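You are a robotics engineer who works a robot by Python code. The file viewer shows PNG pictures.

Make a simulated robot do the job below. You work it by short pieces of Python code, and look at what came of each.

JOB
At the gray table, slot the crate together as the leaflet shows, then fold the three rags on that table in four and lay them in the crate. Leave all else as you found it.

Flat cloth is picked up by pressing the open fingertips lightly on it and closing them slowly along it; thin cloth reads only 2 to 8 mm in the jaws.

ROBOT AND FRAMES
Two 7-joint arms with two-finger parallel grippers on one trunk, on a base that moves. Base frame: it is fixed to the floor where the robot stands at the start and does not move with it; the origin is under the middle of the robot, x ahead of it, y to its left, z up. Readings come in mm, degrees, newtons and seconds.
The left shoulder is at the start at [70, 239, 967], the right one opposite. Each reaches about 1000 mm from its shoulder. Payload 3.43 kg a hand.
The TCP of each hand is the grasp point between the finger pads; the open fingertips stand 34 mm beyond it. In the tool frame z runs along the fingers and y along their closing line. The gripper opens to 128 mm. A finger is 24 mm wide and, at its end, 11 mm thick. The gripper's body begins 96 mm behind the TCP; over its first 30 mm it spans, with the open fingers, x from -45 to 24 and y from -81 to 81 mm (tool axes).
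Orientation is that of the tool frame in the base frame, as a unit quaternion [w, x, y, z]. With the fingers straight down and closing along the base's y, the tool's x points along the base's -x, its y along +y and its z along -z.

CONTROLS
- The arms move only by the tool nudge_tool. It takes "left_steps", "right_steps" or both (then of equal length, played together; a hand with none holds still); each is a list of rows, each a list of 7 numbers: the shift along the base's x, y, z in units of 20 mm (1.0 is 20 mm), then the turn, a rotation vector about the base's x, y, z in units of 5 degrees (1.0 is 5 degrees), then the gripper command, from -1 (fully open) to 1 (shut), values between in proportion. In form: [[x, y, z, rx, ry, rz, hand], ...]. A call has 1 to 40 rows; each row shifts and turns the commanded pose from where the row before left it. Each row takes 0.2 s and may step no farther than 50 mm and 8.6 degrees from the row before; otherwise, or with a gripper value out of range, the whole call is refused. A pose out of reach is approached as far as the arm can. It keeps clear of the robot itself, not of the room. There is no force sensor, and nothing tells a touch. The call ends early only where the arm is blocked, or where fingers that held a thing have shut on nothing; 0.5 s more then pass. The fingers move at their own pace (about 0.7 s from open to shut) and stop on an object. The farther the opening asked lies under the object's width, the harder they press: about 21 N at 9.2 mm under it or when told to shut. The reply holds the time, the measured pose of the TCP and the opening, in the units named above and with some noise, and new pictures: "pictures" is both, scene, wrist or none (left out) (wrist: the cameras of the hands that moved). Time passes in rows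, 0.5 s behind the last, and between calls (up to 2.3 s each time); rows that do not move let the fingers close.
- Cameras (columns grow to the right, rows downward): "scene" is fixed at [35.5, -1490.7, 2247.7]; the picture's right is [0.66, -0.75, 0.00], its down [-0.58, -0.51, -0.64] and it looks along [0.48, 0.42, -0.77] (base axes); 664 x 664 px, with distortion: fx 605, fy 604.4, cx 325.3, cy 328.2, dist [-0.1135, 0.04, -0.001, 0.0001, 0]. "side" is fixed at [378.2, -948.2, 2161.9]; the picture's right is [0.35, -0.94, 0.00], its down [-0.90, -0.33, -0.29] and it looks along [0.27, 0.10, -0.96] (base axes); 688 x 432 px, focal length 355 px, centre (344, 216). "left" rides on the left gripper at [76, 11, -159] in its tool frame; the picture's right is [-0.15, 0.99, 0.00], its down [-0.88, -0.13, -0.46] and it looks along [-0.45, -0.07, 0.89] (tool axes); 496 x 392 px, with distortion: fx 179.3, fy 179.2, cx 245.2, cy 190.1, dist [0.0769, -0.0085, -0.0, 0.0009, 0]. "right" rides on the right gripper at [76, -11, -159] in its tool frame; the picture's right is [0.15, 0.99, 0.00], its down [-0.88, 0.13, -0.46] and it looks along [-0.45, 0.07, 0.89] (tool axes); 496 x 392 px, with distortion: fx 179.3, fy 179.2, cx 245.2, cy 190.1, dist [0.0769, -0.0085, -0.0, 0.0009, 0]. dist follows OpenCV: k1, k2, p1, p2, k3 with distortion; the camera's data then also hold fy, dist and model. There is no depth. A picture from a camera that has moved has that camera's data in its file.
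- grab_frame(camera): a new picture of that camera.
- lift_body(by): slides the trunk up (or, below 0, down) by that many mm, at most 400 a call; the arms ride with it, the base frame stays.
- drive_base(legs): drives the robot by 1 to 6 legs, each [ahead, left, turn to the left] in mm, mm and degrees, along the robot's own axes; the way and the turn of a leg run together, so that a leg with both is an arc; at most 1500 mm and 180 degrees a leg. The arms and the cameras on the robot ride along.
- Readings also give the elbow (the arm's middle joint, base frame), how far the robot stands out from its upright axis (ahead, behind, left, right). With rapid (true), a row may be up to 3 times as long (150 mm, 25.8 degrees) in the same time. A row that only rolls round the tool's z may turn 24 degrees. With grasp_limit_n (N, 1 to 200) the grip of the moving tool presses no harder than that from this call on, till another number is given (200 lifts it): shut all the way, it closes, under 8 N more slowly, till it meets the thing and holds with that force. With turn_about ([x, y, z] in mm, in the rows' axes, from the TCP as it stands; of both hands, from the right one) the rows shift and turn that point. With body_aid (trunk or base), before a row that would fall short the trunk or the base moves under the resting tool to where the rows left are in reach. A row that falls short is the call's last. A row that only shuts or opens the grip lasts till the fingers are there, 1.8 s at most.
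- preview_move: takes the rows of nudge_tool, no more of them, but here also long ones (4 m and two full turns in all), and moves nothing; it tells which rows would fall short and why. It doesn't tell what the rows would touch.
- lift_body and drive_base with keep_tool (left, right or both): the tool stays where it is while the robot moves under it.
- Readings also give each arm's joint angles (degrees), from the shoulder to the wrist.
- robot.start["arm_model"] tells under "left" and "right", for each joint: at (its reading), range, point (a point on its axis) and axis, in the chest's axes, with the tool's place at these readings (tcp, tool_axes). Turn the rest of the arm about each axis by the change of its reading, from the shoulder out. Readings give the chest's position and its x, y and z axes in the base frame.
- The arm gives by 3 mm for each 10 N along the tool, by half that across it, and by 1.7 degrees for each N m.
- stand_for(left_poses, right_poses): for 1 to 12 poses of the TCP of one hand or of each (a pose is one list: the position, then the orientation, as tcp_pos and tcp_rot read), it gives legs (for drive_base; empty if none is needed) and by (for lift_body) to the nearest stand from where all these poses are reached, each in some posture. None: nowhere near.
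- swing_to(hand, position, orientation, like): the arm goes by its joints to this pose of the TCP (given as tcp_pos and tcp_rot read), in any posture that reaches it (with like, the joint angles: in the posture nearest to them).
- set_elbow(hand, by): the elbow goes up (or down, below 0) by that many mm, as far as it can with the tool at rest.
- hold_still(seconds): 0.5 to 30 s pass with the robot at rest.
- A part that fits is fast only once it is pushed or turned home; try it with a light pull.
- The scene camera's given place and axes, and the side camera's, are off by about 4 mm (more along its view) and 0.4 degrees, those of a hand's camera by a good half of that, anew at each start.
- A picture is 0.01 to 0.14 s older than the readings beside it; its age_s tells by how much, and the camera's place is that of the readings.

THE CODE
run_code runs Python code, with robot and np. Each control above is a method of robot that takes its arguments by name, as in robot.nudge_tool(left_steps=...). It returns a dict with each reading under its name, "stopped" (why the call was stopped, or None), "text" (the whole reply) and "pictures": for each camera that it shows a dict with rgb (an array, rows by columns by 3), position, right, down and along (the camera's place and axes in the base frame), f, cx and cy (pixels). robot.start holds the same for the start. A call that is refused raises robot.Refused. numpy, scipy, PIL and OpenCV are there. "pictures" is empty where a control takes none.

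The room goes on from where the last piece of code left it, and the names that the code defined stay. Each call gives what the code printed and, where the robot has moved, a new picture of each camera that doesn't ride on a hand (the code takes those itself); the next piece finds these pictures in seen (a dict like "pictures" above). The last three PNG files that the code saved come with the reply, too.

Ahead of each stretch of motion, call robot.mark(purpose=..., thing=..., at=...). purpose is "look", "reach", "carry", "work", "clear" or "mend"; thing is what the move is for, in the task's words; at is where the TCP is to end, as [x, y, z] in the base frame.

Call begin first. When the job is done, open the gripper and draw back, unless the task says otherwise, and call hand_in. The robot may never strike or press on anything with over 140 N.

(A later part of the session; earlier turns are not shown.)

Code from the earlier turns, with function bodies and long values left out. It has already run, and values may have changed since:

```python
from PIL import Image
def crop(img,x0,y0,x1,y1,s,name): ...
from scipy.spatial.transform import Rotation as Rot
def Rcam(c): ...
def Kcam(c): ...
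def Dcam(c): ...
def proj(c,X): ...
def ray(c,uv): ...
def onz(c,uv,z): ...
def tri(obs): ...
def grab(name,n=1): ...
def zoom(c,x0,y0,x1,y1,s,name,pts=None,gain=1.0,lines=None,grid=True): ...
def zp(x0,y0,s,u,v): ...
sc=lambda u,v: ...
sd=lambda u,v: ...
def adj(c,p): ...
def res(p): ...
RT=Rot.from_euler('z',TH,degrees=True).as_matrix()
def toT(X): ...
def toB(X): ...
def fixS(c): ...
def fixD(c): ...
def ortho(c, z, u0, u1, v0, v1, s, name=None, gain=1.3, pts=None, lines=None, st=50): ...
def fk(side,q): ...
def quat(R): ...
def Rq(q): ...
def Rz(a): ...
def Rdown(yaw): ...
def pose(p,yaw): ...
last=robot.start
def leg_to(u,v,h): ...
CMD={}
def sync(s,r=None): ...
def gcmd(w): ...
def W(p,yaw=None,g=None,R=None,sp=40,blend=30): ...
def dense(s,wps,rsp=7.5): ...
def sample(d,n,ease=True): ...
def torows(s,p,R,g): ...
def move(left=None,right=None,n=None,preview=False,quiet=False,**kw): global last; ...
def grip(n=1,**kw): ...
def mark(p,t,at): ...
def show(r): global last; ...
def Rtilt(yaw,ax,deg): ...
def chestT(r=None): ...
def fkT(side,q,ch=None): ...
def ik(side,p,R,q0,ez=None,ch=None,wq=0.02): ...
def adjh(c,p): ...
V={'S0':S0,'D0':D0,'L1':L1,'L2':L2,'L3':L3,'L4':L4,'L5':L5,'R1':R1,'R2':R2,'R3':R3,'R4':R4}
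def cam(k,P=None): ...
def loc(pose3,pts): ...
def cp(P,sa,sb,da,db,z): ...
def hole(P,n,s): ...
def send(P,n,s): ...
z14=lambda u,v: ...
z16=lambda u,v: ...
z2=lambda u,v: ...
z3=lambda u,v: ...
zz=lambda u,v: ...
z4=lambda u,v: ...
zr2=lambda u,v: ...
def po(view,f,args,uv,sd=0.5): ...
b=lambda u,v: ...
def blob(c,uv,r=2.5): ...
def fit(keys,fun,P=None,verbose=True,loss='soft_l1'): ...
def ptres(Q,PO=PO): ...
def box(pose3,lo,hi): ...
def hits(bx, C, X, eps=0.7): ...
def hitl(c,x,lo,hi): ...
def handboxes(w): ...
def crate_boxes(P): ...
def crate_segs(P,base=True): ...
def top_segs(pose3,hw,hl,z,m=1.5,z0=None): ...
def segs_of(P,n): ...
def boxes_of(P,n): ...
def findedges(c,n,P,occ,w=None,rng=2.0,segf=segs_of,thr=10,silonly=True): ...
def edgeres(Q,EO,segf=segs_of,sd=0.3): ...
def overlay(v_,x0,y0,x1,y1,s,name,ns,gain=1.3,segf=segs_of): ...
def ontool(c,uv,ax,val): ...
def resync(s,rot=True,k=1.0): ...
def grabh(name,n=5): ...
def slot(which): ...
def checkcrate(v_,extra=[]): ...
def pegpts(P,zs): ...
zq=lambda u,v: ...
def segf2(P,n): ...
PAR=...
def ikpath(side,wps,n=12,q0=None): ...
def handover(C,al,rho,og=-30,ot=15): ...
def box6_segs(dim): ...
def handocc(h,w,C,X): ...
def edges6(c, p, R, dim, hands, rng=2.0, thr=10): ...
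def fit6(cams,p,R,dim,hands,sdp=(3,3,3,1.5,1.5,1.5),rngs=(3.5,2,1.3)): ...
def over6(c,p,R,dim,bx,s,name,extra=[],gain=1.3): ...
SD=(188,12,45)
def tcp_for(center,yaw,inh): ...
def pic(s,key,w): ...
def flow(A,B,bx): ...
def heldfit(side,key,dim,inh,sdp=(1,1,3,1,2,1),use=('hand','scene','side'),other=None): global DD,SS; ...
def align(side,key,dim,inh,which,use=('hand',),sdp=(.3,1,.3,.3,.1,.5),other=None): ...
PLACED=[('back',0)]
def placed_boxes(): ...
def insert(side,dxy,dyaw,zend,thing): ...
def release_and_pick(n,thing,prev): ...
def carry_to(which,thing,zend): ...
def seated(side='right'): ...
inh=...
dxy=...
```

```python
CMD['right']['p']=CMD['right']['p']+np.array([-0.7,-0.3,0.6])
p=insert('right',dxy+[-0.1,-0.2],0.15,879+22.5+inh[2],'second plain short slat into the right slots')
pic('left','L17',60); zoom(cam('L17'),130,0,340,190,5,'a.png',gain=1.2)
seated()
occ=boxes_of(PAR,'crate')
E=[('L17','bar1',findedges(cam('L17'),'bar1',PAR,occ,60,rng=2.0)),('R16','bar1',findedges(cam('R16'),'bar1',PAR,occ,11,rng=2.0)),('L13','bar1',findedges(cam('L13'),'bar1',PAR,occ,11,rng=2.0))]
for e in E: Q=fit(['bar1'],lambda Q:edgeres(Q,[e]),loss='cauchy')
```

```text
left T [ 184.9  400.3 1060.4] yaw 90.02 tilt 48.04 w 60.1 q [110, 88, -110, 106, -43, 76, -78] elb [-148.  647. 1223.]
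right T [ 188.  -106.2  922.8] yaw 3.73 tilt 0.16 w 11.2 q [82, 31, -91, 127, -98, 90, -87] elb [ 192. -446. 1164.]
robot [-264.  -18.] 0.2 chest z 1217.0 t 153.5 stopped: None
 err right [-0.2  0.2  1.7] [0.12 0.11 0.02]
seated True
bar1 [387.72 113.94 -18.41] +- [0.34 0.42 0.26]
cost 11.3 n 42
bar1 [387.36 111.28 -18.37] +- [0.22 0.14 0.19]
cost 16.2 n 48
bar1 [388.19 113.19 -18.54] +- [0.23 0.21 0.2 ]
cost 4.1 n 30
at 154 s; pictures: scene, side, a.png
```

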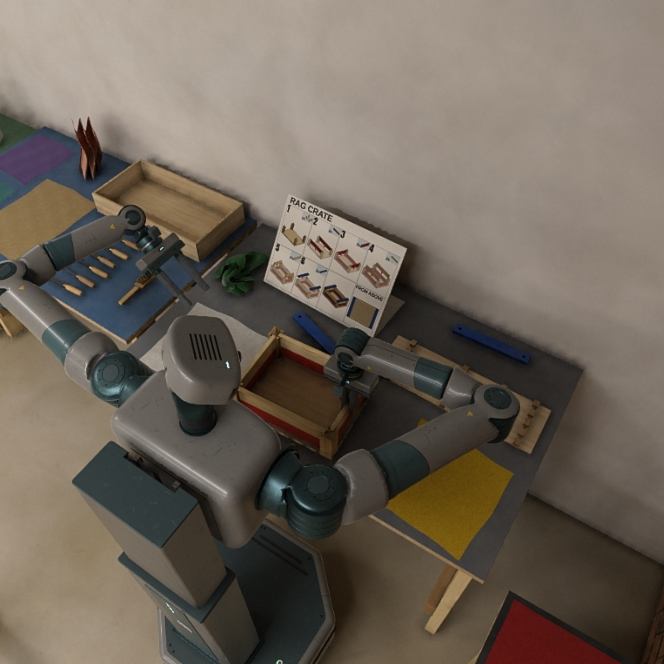

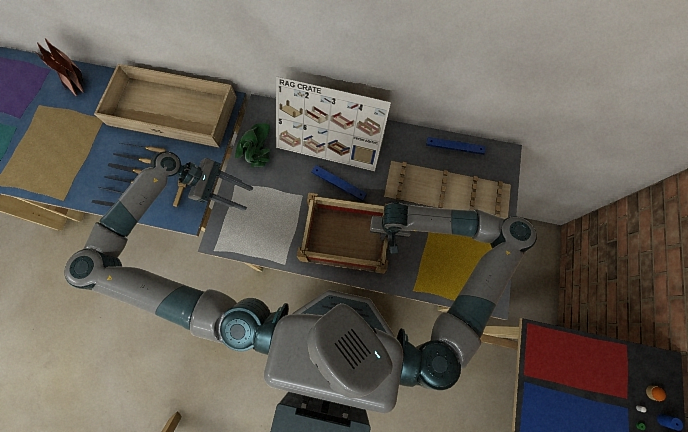

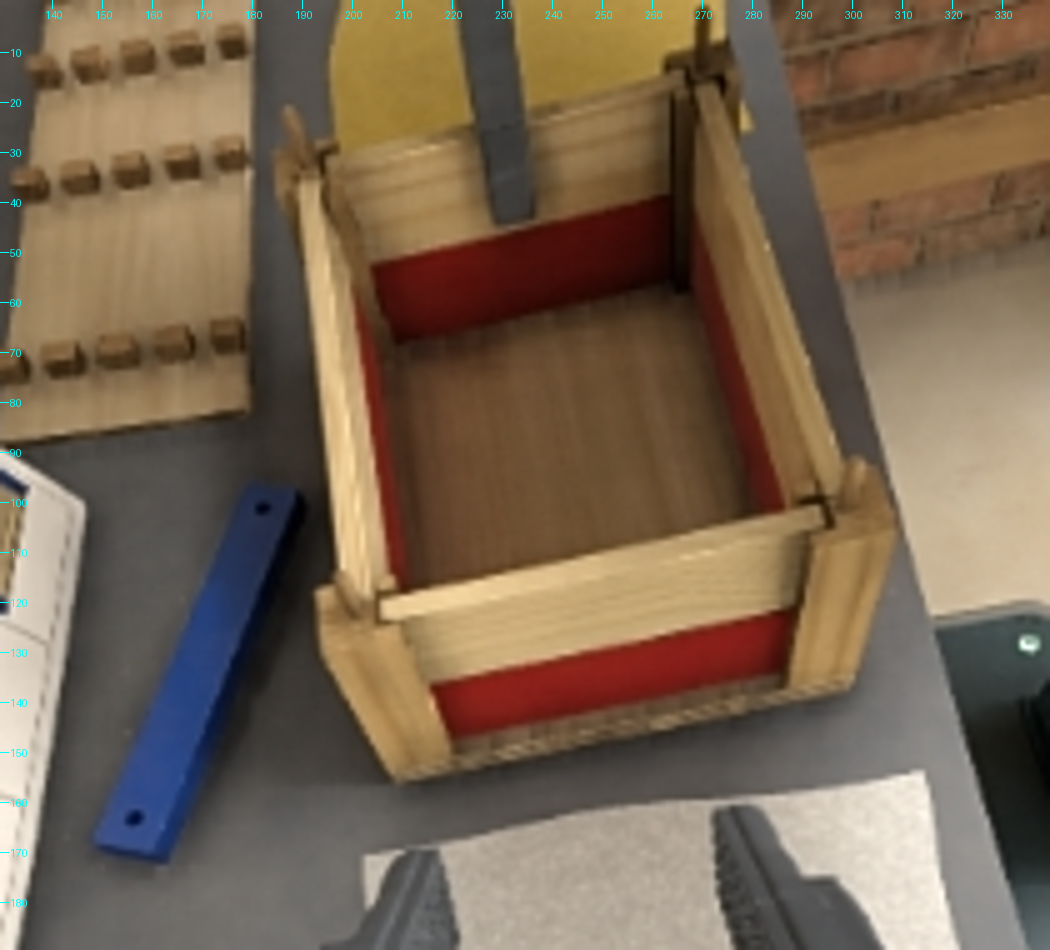

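```python
PLACED.append(('right',1))
p=CMD['right']['p'].copy()
mark('clear','second plain short slat',[p[0],p[1],1000]); grip(right=27)
b=PAR['bar1']; g1=np.array([387.7,112.3,857.5])
mark('reach','near blue bar',g1)
wr=[W([p[0],p[1],1012],sp=36,blend=25),W([520,-328,985],272,54)]
wl=[W([330,200,1050],75,56,blend=60,sp=30),W([g1[0],g1[1],960],90-18.45,blend=30,sp=30),W([g1[0],g1[1],900],sp=25)]
r=move(left=wl,right=wr,preview=True)
if 'every row' in r['text']:
    r=move(left=wl,right=wr)
    c=pic('left','L18',56); E=[('L18','bar1',findedges(c,'bar1',PAR,boxes_of(PAR,'crate'),56,rng=2.5))]
    q=blob(V['L18'],proj(c,toB(hole(PAR,'bar1',-1)))[0],5); print(q,toT(onz(c,q,834)),hole(PAR,'bar1',-1))
    Q=fit(['bar1'],lambda Q:np.r_[edgeres(Q,E),ptres(Q,[('L18',hole,('bar1',-1),q,0.1)])],loss='cauchy')
    overlay('L18',100,0,400,250,3,'a.png',['bar1','crate'])
```

```text
left T [ 185.   400.3 1060.2] yaw 90.02 tilt 48.04 w 60.1 q [110, 88, -110, 106, -43, 76, -78] elb [-148.  648. 1223.]
right T [ 188.8 -106.7  920.7] yaw 3.73 tilt 0.26 w 27.0 q [82, 31, -91, 127, -99, 90, -87] elb [ 191. -447. 1162.]
robot [-264.  -18.] 0.2 chest z 1216.9 t 154.1 stopped: None
16 rows: every row is in reach
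left T [388.  112.9 900.2] yaw 71.41 tilt 0.11 w 57.4 q [99, 24, -117, 90, -82, 67, -47] elb [ 205.  373. 1265.]
right T [ 520.7 -327.4  984.3] yaw -87.90 tilt 0.23 w 54.2 q [89, 30, -86, 56, -93, 92, -66] elb [ 197. -445. 1212.]
robot [-264.  -18.] 0.2 chest z 1218.7 t 158.7 stopped: None
 err left [0.3 0.6 0.2] [-0.06  0.1  -0.14]
 err right [ 0.7  0.6 -0.7] [ 0.15 -0.17  0.1 ]
[231.1627031  70.2849498] [[355.85395547  16.22984864 834.        ]] [355.11373856  13.83260781 833.9869765 ]
bar1 [388.72 113.79 -18.6 ] +- [0.15 0.09 0.09]
cost 2.2 n 30
at 159 s; pictures: scene, side, a.png
```

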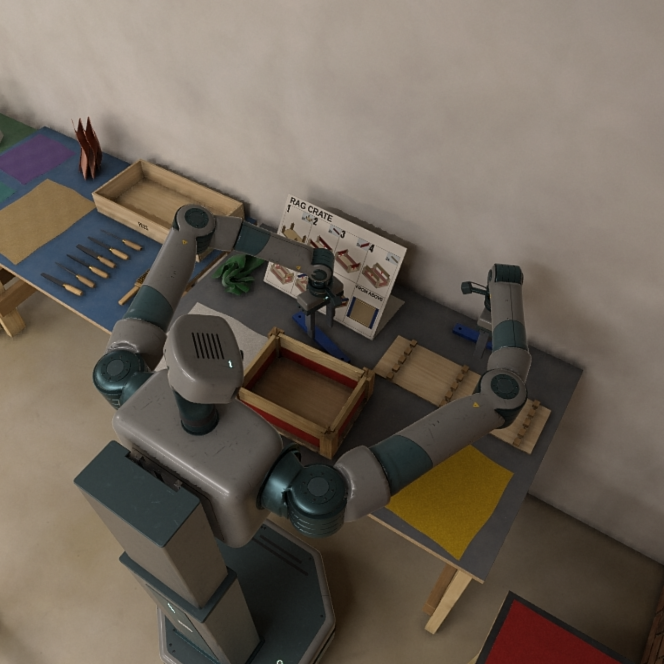

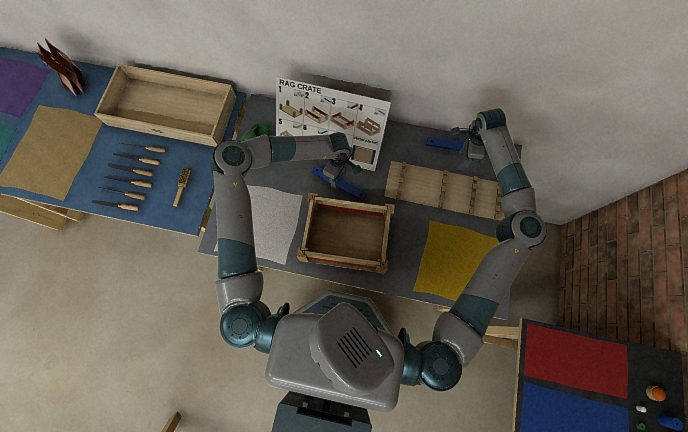

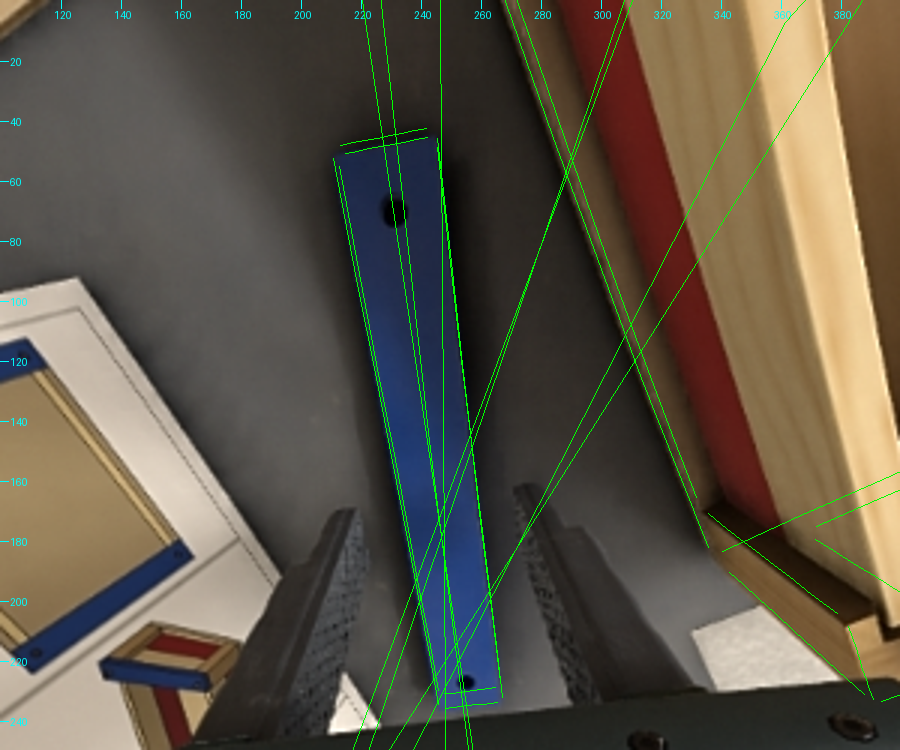

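```python
g1=np.array([387.7,112.3,857.3])
r=move(left=[W(g1,sp=20)],quiet=True); r=grip(left=0)
c=pic('left','L19',34); h=V['L19']
BD=(240,34,12)
pb,Rb=fit6([c],toB([388.7,113.8,828.1]),Rdown(90-18.5),BD,[(h,34)],sdp=(2,2,.3,.3,.1,1),rngs=(2.5,1.3))
inb=(pb-h['tcp'])@h['Rt']; print('in hand',inb.round(2),np.degrees(Rot.from_matrix(h['Rt'].T@Rb).as_rotvec()).round(2))
if last['left_gripper_width']>30:
    s=slot('left'); ca=PAR['crate'][2]; t=tcp_for([*s,0],ca,inb*[1,0,0])
    mark('carry','near blue bar',[t[0],t[1],960])
    w=[W([g1[0],g1[1],1010],sp=28,blend=20),W([t[0],t[1],1020],ca,sp=30,blend=10),W([t[0],t[1],992],sp=18)]
    r=move(left=w,preview=True)
    if 'every row' in r['text']:
        r=move(left=w)
        c=pic('left','L20',34); zoom(c,150,0,350,250,4,'a.png',gain=1.3)
```

```text
err left [-0.4  0.5  0.6] [-0.06  0.1  -0.05]
left T [387.6 112.9 857.7] yaw 71.50 tilt 0.11 w 33.2 q [95, 24, -118, 88, -84, 64, -47] elb [ 210.  368. 1238.]
right T [ 520.8 -327.6  984.3] yaw -87.90 tilt 0.23 w 54.2 q [89, 30, -86, 56, -93, 92, -66] elb [ 197. -445. 1212.]
robot [-264.  -18.] 0.2 chest z 1218.7 t 160.6 stopped: None
fit6 delta [ 0.52  0.87  0.1   0.01 -0.01  0.05] +- [0.1  0.15 0.31 0.3  0.1  0.1 ] n [50] med 0.2
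in hand [ 0.36 -0.2  29.65] [ 0.1  -0.11  0.03]
17 rows: every row is in reach
left T [168.4 180.3 993.3] yaw 3.62 tilt 0.26 w 33.2 q [110, 45, -112, 136, -86, 75, -89] elb [ 114.  503. 1319.]
right T [ 520.4 -327.   984.6] yaw -87.90 tilt 0.23 w 54.2 q [89, 30, -86, 56, -93, 92, -66] elb [ 197. -444. 1211.]
robot [-264.  -18.] 0.2 chest z 1217.0 t 164.6 stopped: None
 err left [-0.5  1.7  1.3] [ 0.22 -0.12  0.06]
at 165 s; pictures: scene, side, a.png
```

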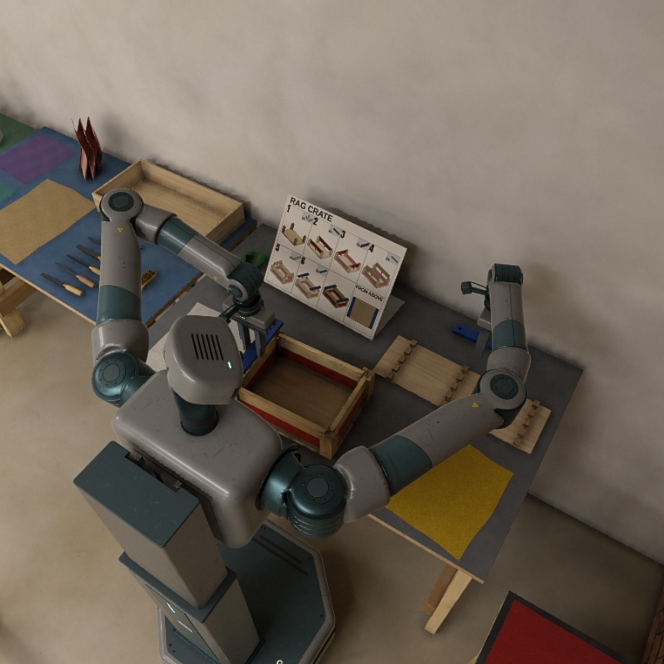

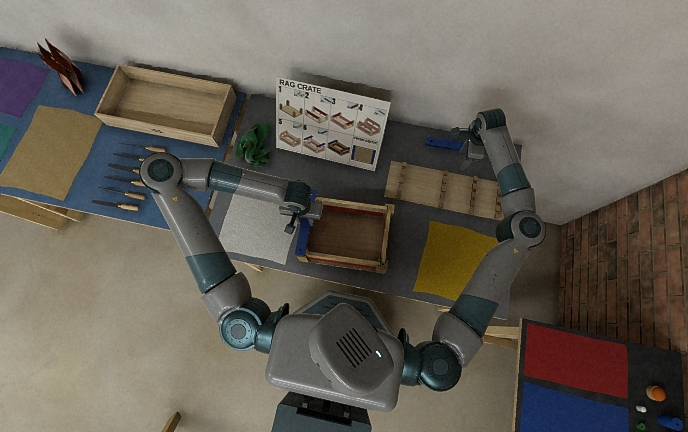

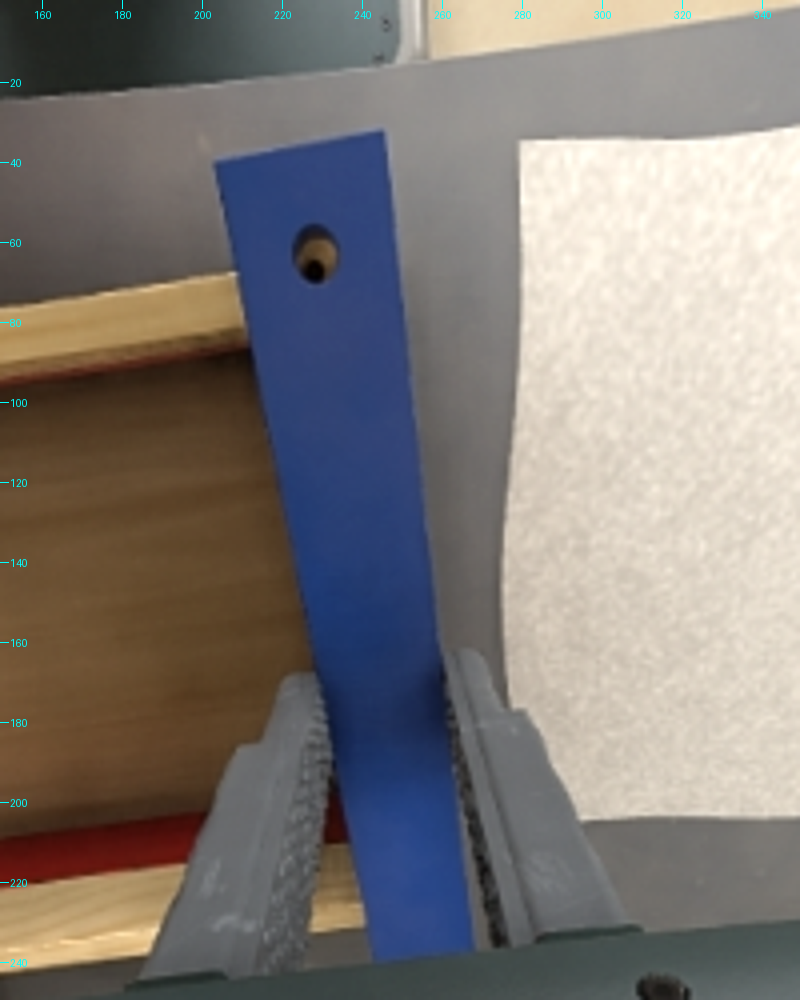

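```python
def circ(c,ctr,r): 
    a=np.linspace(0,2*np.pi,30); return proj(c,toB(np.array(ctr)+np.stack([r*np.cos(a),r*np.sin(a),0*a],1)))
def baralign(side,key,which,inb,bx):
    c=cam(key); h=V[key]
    pb,Rb=fit6([c],h['tcp']+h['Rt']@inb,h['Rt'],BD,[(h,34)],sdp=(2,2,.5,.3,.3,1),rngs=(2.5,1.3)); pt=toT(pb); Rt=RT.T@Rb
    yw=np.degrees(np.arctan2(-Rt[1,0],-Rt[0,0])); s=slot(which)
    print('bar',pt.round(2),'yaw %.2f'%yw,'slot',s.round(2),PAR['crate'][2].round(2))
    Q=checkcrate(key,placed_boxes()+[box([pt[0],pt[1],yw],(-122,-19,pt[2]-8),(122,19,pt[2]+8))])
    sb=1 if which=='left' else -1; pg=loc(PAR['crate'],[-103,143*sb,0])[0]; hl=toT(pb+Rb@[103,0,0])
    ls=[circ(c,[pg[0],pg[1],947.5],2.5),circ(c,[pg[0],pg[1],943],4),circ(c,hl+[0,0,6],5),circ(c,hl-[0,0,6],5)]
    zoom(c,*bx,16,'a.png',gain=1.5,grid=False); zoom(c,*bx,16,'b.png',gain=1.5,lines=ls)
    Image.fromarray(np.hstack([np.array(Image.open('a.png')),np.array(Image.open('b.png'))])).save('a.png')
    overlay(key,0,0,496,250,2,'b.png',['crate'])
    return s-pt[:2],PAR['crate'][2]-yw
dxy,dyaw=baralign('left','L20','left',inb,(212,45,244,81)); print(dxy,dyaw)
```

```text
fit6 delta [ 0.04 -0.15  3.48 -0.02 -0.05  0.09] +- [0.26 0.17 1.17 0.3  0.3  0.11] n [50] med 0.16
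bar [168.25 180.12 960.19] yaw 3.56 slot [168.59 178.61] 3.56
crate [182.15  38.82   2.05] +- [8.6  5.86 3.33]
cost 0.2 n 14
[ 0.33976019 -1.51340352] 0.003811548596256653
at 165 s; pictures: a.png, b.png
```

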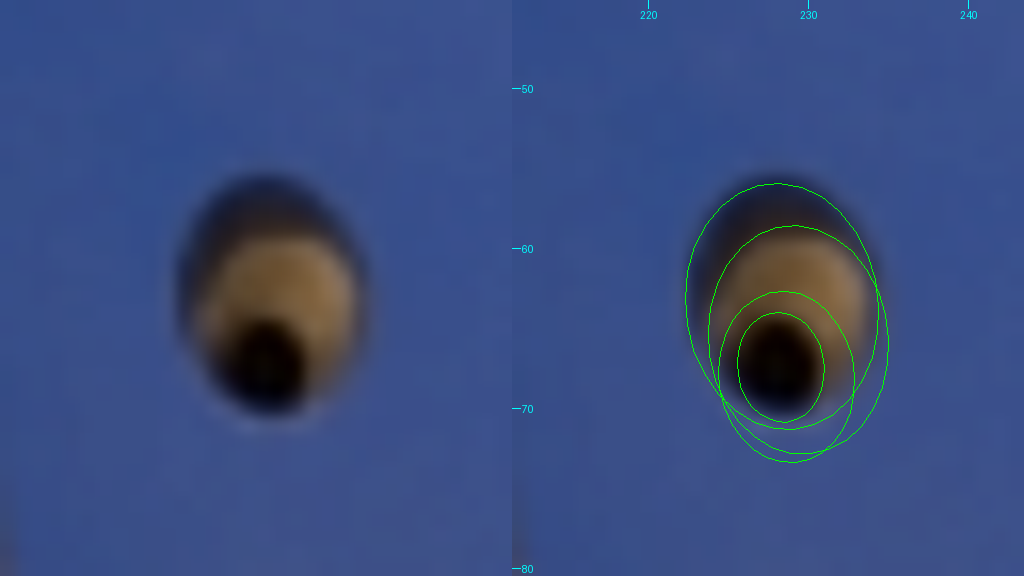

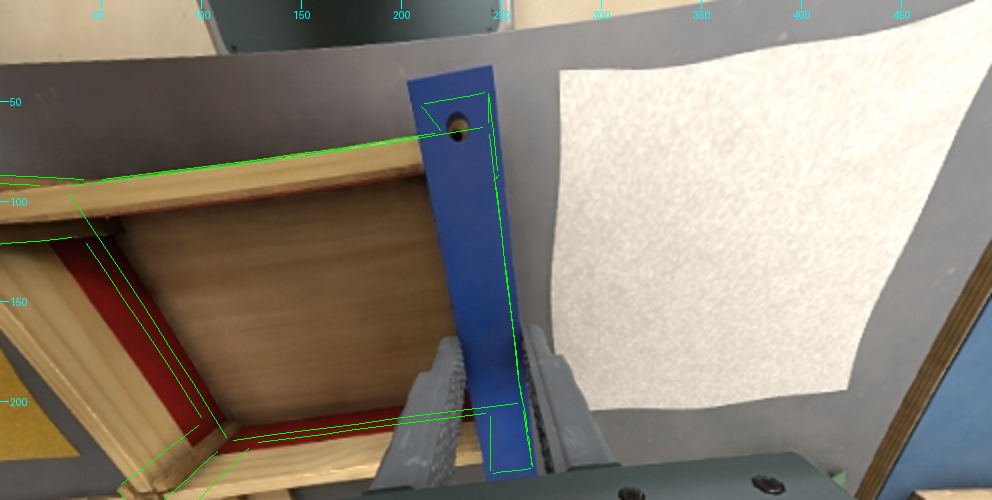

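```python
Image.fromarray(np.hstack([V['L19']['rgb'][0:250,180:300],V['L20']['rgb'][0:250,180:300]])).resize((960,1000),Image.BICUBIC).save('c.png')
resync('left',rot=False)
p=CMD['left']['p']+np.array([0.35,-1.9,0])
mark('work','near blue bar onto the left pegs',[p[0],p[1],961])
r=move(left=[W([p[0],p[1],989],sp=5,blend=0),W([p[0],p[1],961],sp=7)])
c=pic('left','L21',34); zoom(c,150,0,350,250,4,'a.png',gain=1.3)
SS=grab('scene',4); SS['name']='scene'; zoom(SS,215,300,385,470,6,'b.png',gain=1.6)
```

```text
resync left [-0.38  1.77  1.33] [ 0.16 -0.11  0.08]
left T [169.5 178.4 966.2] yaw 3.73 tilt 0.51 w 33.2 q [107, 44, -114, 136, -90, 74, -88] elb [ 123.  499. 1300.]
right T [ 520.  -326.6  985. ] yaw -87.90 tilt 0.36 w 54.2 q [89, 30, -86, 56, -93, 92, -66] elb [ 197. -444. 1211.]
robot [-264.  -18.] 0.2 chest z 1217.3 t 166.2 stopped: None
 err left [ 0.6 -0.1  5.2] [ 0.45 -0.25  0.17]
at 166 s; pictures: scene, side, c.png, a.png, b.png
```

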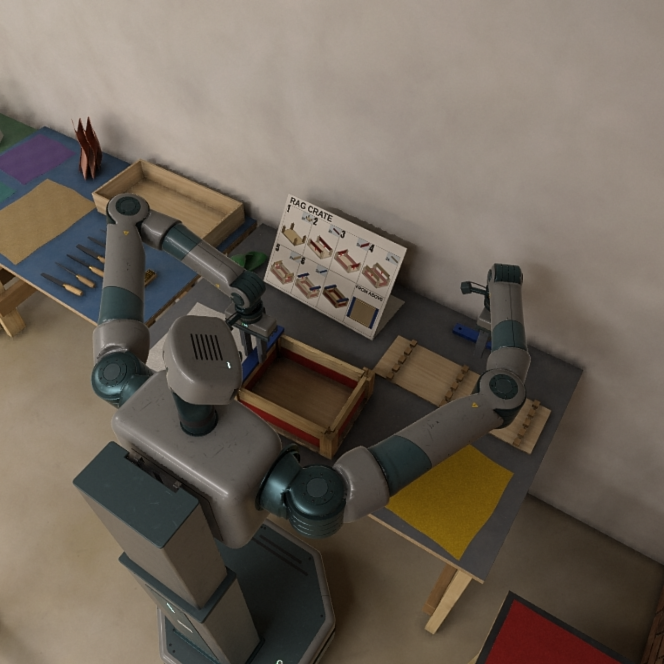

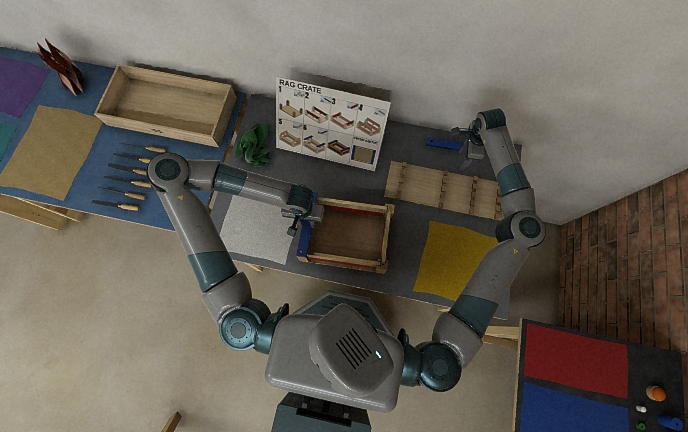

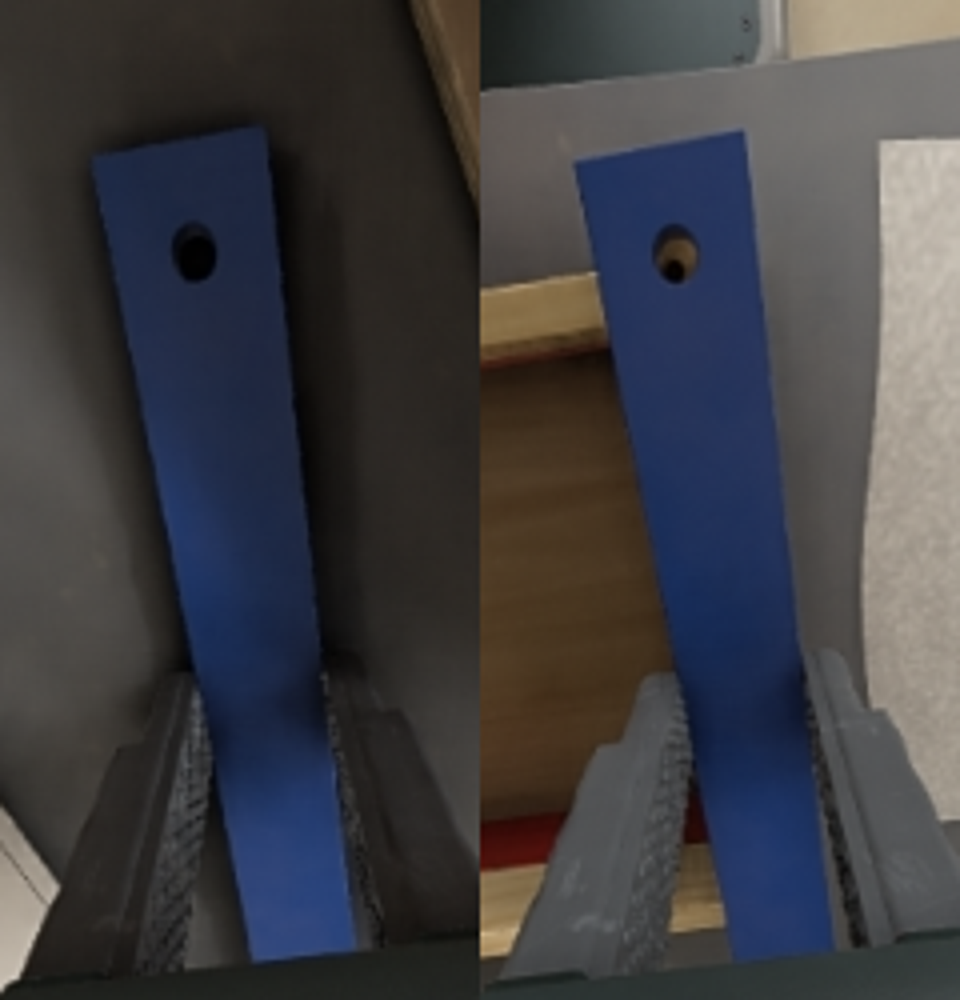

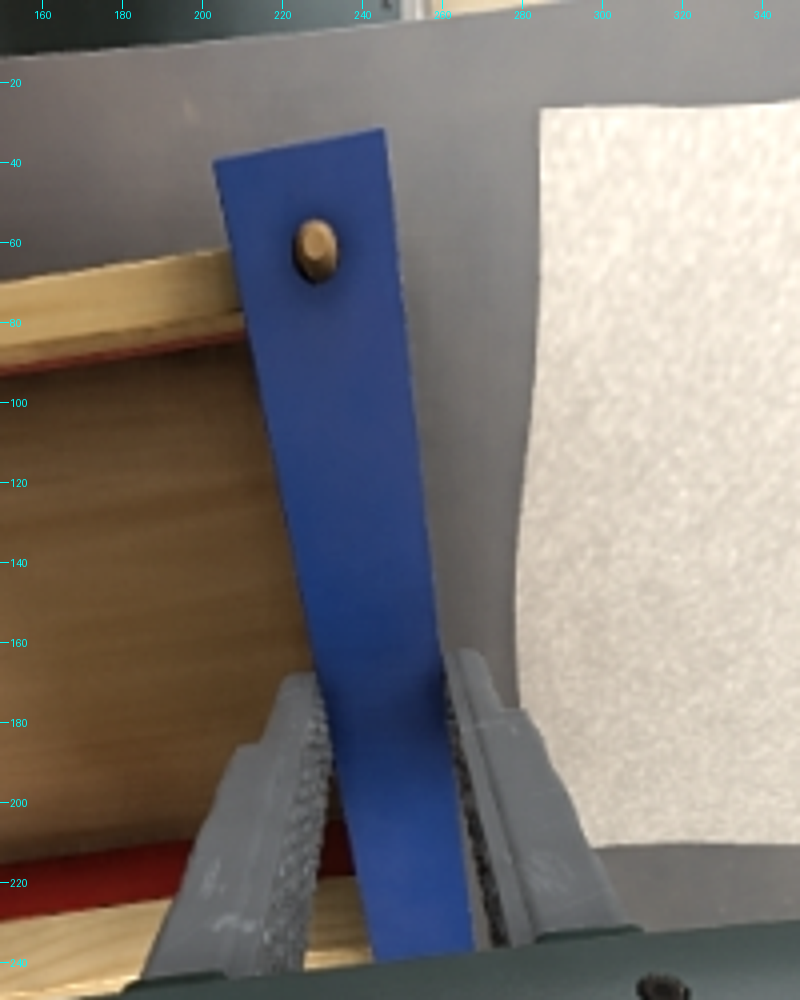

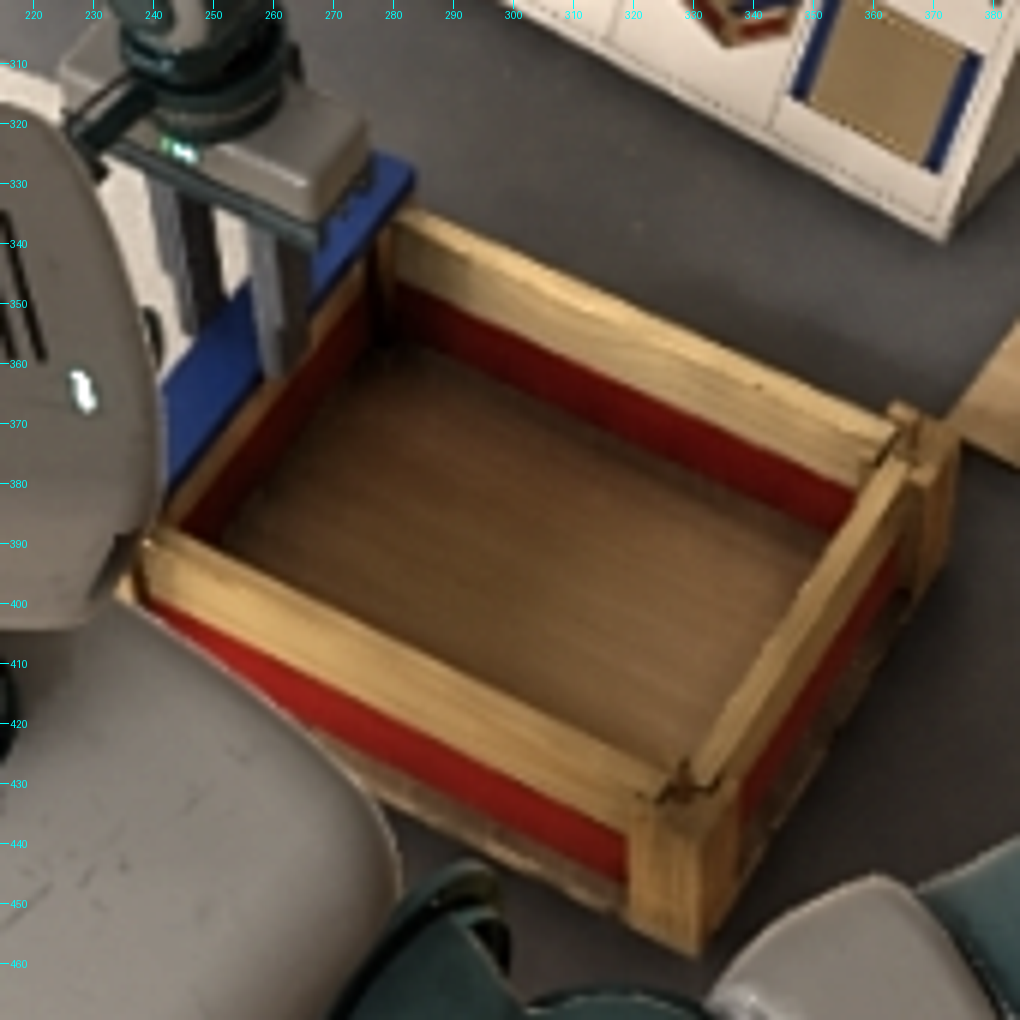

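```python
def barz(side,key):
    c=pic(side,key,34); h=V[key]
    pb,Rb=fit6([c],h['tcp']+h['Rt']@inb,h['Rt'],BD,[(h,34)],sdp=(2,2,5,.5,2,1),rngs=(2.5,1.3)); print('bar centre',toT(pb).round(2),'tcp',toT(h['tcp']).round(2)); return toT(pb)
barz('left','L21')
r=move(left=[W([p[0],p[1],954],sp=3.5)]); barz('left','L22'); SA=grab('scene',4)
z=toT(last['left_tcp_pos'])[2]
mark('work','near blue bar, light pull',[p[0],p[1],z+4])
r=move(left=[W([p[0],p[1],z+4],sp=5)]); barz('left','L23'); SB=grab('scene',4)
for nm,bx in {'BRpost':(355,362,378,402),'backslat':(285,332,310,362),'frontslat':(245,390,275,422),'bar':(274,322,288,336),'FRpost':(315,420,342,462)}.items(): print(nm,flow(SA['rgb'],SB['rgb'],bx))
Image.fromarray(np.hstack([V['L22']['rgb'][0:250,170:300],V['L23']['rgb'][0:250,170:300]])).resize((1040,1000),Image.BICUBIC).save('a.png')
```

```text
fit6 delta [ 0.33 -0.13  4.27  0.01  0.12  0.06] +- [0.3  0.18 1.48 0.48 1.02 0.12] n [49] med 0.12
bar centre [168.93 178.25 932.23] tcp [169.42 178.4  966.16]
left T [169.4 178.4 959.4] yaw 3.73 tilt 0.41 w 33.5 q [106, 44, -114, 135, -91, 73, -87] elb [ 125.  498. 1296.]
right T [ 520.2 -326.5  984.7] yaw -87.90 tilt 0.23 w 54.2 q [89, 30, -86, 55, -93, 92, -67] elb [ 198. -443. 1211.]
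robot [-264.  -18.] 0.2 chest z 1217.0 t 167.0 stopped: None
 err left [ 0.5 -0.1  5.4] [ 0.33 -0.24  0.17]
fit6 delta [ 0.29 -0.15 -2.05 -0.02  0.42  0.08] +- [0.29 0.19 1.49 0.48 1.04 0.13] n [48] med 0.15
bar centre [169.02 178.18 931.93] tcp [169.5  178.42 959.55]
left T [168.8 178.4 962.1] yaw 3.73 tilt 0.36 w 33.2 q [106, 44, -114, 136, -91, 74, -87] elb [ 124.  498. 1297.]
right T [ 520.6 -326.9  985. ] yaw -87.90 tilt 0.23 w 54.2 q [89, 30, -86, 56, -93, 92, -66] elb [ 197. -444. 1211.]
robot [-264.  -18.] 0.2 chest z 1216.9 t 168.0 stopped: None
 err left [-0.2 -0.1 -1.3] [ 0.34 -0.13  0.17]
fit6 delta [ 0.32 -0.17 -2.11 -0.01  0.4   0.05] +- [0.29 0.19 1.48 0.48 1.03 0.13] n [48] med 0.12
bar centre [168.37 178.01 934.57] tcp [169.01 178.26 962.11]
BRpost (array([-0.01, -0.01], dtype=float32), 0.997)
backslat (array([ 0.06, -0.01], dtype=float32), 0.999)
frontslat (array([0.48, 0.19], dtype=float32), 0.966)
bar (array([-0.26, -0.18], dtype=float32), 0.928)
FRpost (array([0.05, 0.02], dtype=float32), 0.997)
at 168 s; pictures: scene, side, a.png
```

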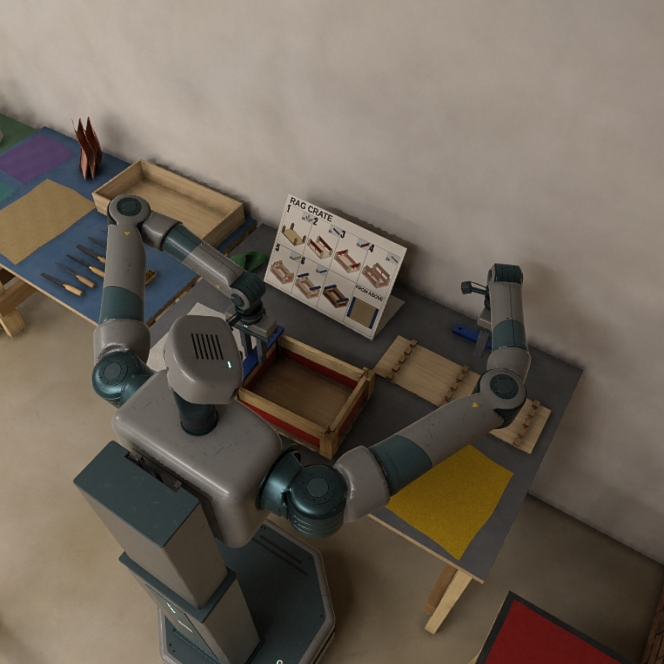

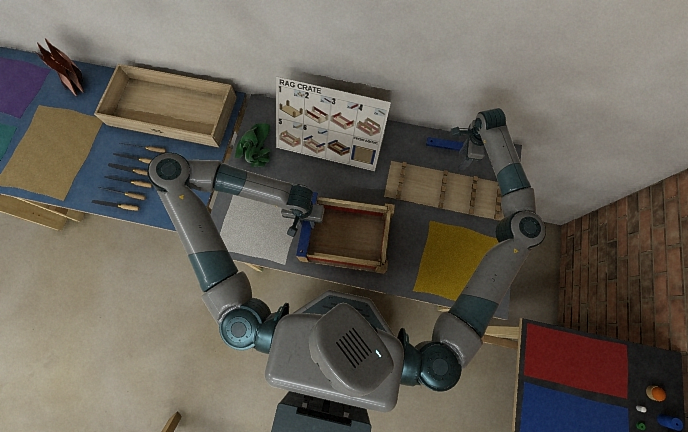

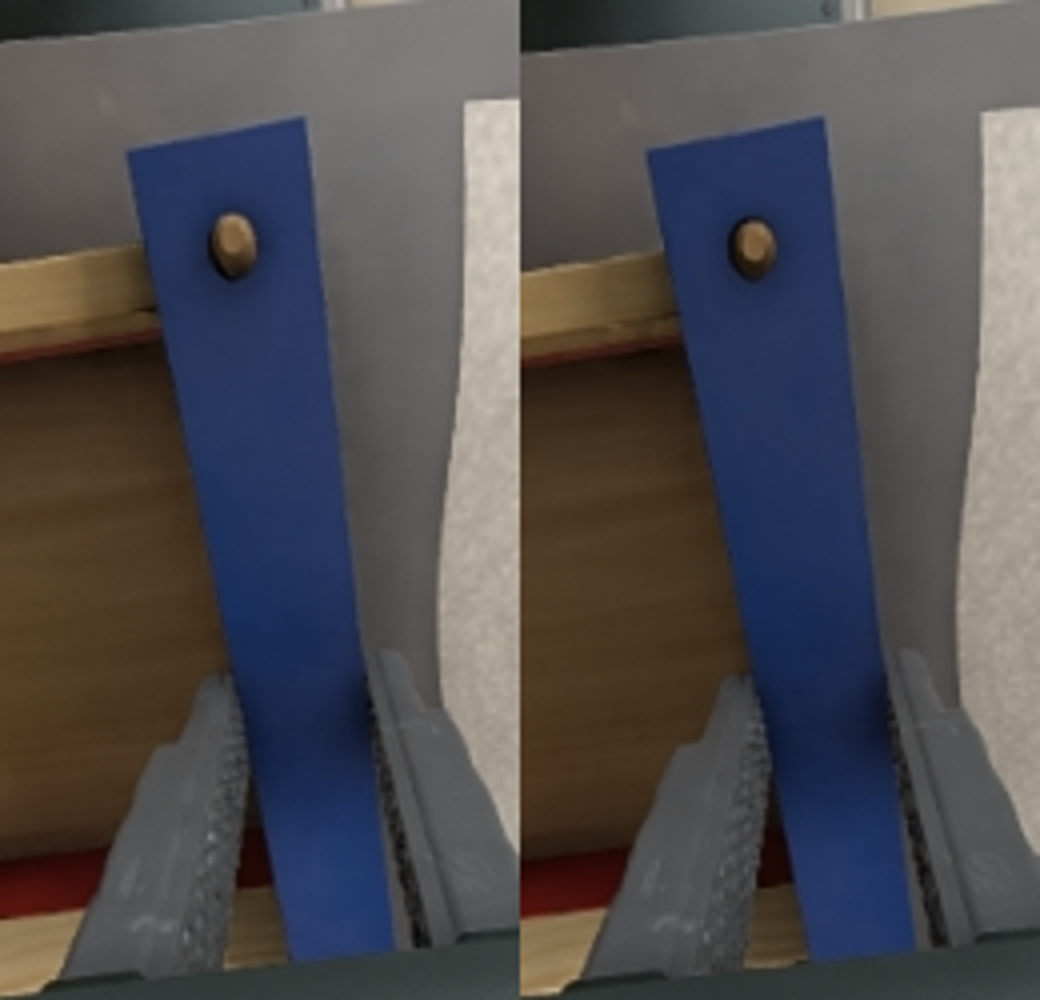

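```python
mark('work','near blue bar, seat again',[p[0],p[1],958])
r=move(left=[W([p[0],p[1],986],sp=12,blend=0),W([p[0],p[1],986],sp=12,blend=0),W([p[0],p[1],957],sp=8)])
barz('left','L24')
r=grip(left=42)
mark('work','near blue bar, press home',[p[0],p[1],971])
r=move(left=[W([p[0],p[1],982],sp=14)],quiet=True)
r=grip(left=14)
r=move(left=[W([p[0],p[1],958],sp=6)])
barz_c=pic('left','L25',14); zoom(barz_c,150,0,350,250,3,'a.png',gain=1.3)
r=move(left=[W([p[0],p[1],978],sp=10)],quiet=True)
r=grip(left=46)
r=move(left=[W([p[0],p[1],958],sp=10)],quiet=True)
r=grip(left=0)
inb0=inb.copy(); inb=np.array([0.5,-0.3,26.5])
barz('left','L22'); SA=grab('scene',4); DA=grab('side',4)
mark('work','near blue bar, light pull',[p[0],p[1],965])
r=move(left=[W([p[0],p[1],965],sp=4)]); barz('left','L23'); SB=grab('scene',4); DB=grab('side',4)
for nm,bx in {'BRpost':(355,362,378,402),'backslat':(285,332,310,362),'frontslat':(245,390,275,422),'bar':(274,322,288,336),'FRpost':(315,420,342,462)}.items(): print(nm,flow(SA['rgb'],SB['rgb'],bx))
Image.fromarray(np.hstack([V['L22']['rgb'][0:250,170:300],V['L23']['rgb'][0:250,170:300]])).resize((1040,1000),Image.BICUBIC).save('b.png')
```

```text
left T [169.3 178.4 959.3] yaw 3.73 tilt 0.36 w 33.2 q [106, 44, -114, 136, -91, 73, -87] elb [ 124.  498. 1297.]
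right T [ 520.3 -326.8  985. ] yaw -87.90 tilt 0.23 w 54.2 q [89, 30, -86, 56, -93, 92, -66] elb [ 197. -444. 1211.]
robot [-264.  -18.] 0.2 chest z 1217.3 t 169.8 stopped: None
 err left [ 0.4 -0.1  2.3] [ 0.34 -0.13  0.17]
fit6 delta [ 0.26 -0.16 -2.15 -0.02  0.38  0.07] +- [0.29 0.19 1.48 0.48 1.03 0.13] n [48] med 0.15
bar centre [168.9  178.21 931.7 ] tcp [169.45 178.48 959.21]
left T [169.5 177.7 956.3] yaw 3.73 tilt 0.34 w 42.2 q [106, 44, -114, 135, -91, 73, -87] elb [ 125.  497. 1295.]
right T [ 520.6 -327.2  984.5] yaw -87.90 tilt 0.23 w 54.2 q [89, 30, -86, 56, -93, 92, -66] elb [ 197. -444. 1211.]
robot [-264.  -18.] 0.2 chest z 1217.0 t 170.6 stopped: None
 err left [ 0.2 -0.7 -0.1] [ 0.34 -0.13  0.17]
left T [168.9 178.1 982.1] yaw 3.73 tilt 0.34 w 13.9 q [108, 44, -112, 136, -87, 75, -88] elb [ 119.  500. 1309.]
right T [ 520.7 -327.   984.5] yaw -87.90 tilt 0.23 w 54.2 q [89, 30, -86, 56, -93, 92, -66] elb [ 197. -444. 1211.]
robot [-264.  -18.] 0.2 chest z 1217.1 t 172.1 stopped: None
left T [169.3 177.2 973.9] yaw 3.73 tilt 0.26 w 13.9 q [108, 44, -113, 135, -89, 74, -88] elb [ 121.  499. 1305.]
right T [ 519.2 -326.9  985.1] yaw -87.81 tilt 0.36 w 54.2 q [89, 30, -86, 55, -93, 92, -67] elb [ 198. -442. 1210.]
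robot [-264.  -18.] 0.3 chest z 1217.0 t 173.4 stopped: None
 err left [ 0.4 -1.3 15.9] [ 0.11 -0.23  0.17]
 err left [ 0.1 -1.2  0.5] [ 0.34 -0.01  0.17]
left T [168.6 178.  978.1] yaw 3.73 tilt 0.34 w 46.2 q [108, 44, -113, 136, -88, 74, -88] elb [ 120.  500. 1307.]
right T [ 520.7 -327.   984.8] yaw -87.90 tilt 0.23 w 54.2 q [89, 30, -86, 56, -93, 92, -66] elb [ 197. -444. 1211.]
robot [-264.  -18.] 0.2 chest z 1216.3 t 175.2 stopped: None
 err left [ 0.2 -0.2 -0.1] [ 0.34 -0.01  0.17]
left T [169.3 178.5 957.9] yaw 3.73 tilt 0.26 w 33.2 q [106, 44, -114, 135, -91, 73, -88] elb [ 124.  498. 1297.]
right T [ 520.7 -326.9  984.6] yaw -87.90 tilt 0.23 w 54.2 q [89, 30, -86, 56, -93, 92, -66] elb [ 197. -444. 1211.]
robot [-264.  -18.] 0.2 chest z 1216.8 t 177.1 stopped: None
fit6 delta [-0.07  0.03 -1.15 -0.03 -0.06  0.03] +- [0.29 0.19 1.46 0.48 1.01 0.13] n [48] med 0.13
bar centre [168.86 178.25 932.63] tcp [169.31 178.5  957.98]
left T [169.2 178.4 964.2] yaw 3.73 tilt 0.11 w 33.2 q [107, 44, -114, 136, -90, 73, -88] elb [ 123.  499. 1300.]
right T [ 520.8 -326.4  984.6] yaw -87.90 tilt 0.23 w 54.2 q [89, 30, -86, 56, -93, 92, -66] elb [ 197. -444. 1211.]
robot [-264.  -18.] 0.2 chest z 1216.8 t 178.0 stopped: None
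 err left [ 0.3 -0.1 -0.8] [ 0.11 -0.    0.17]
fit6 delta [-0.05  0.03 -0.96 -0.03 -0.02  0.03] +- [0.29 0.19 1.46 0.48 1.01 0.13] n [48] med 0.14
bar centre [168.81 178.26 938.77] tcp [169.27 178.51 964.31]
BRpost (array([-0.  ,  0.01], dtype=float32), 0.999)
backslat (array([0.17, 0.08], dtype=float32), 0.993)
frontslat (array([0.09, 0.05], dtype=float32), 0.997)
bar (array([-0.06, -1.02], dtype=float32), 0.943)
FRpost (array([-0.02, -0.05], dtype=float32), 0.996)
at 178 s; pictures: scene, side, a.png, b.png
```

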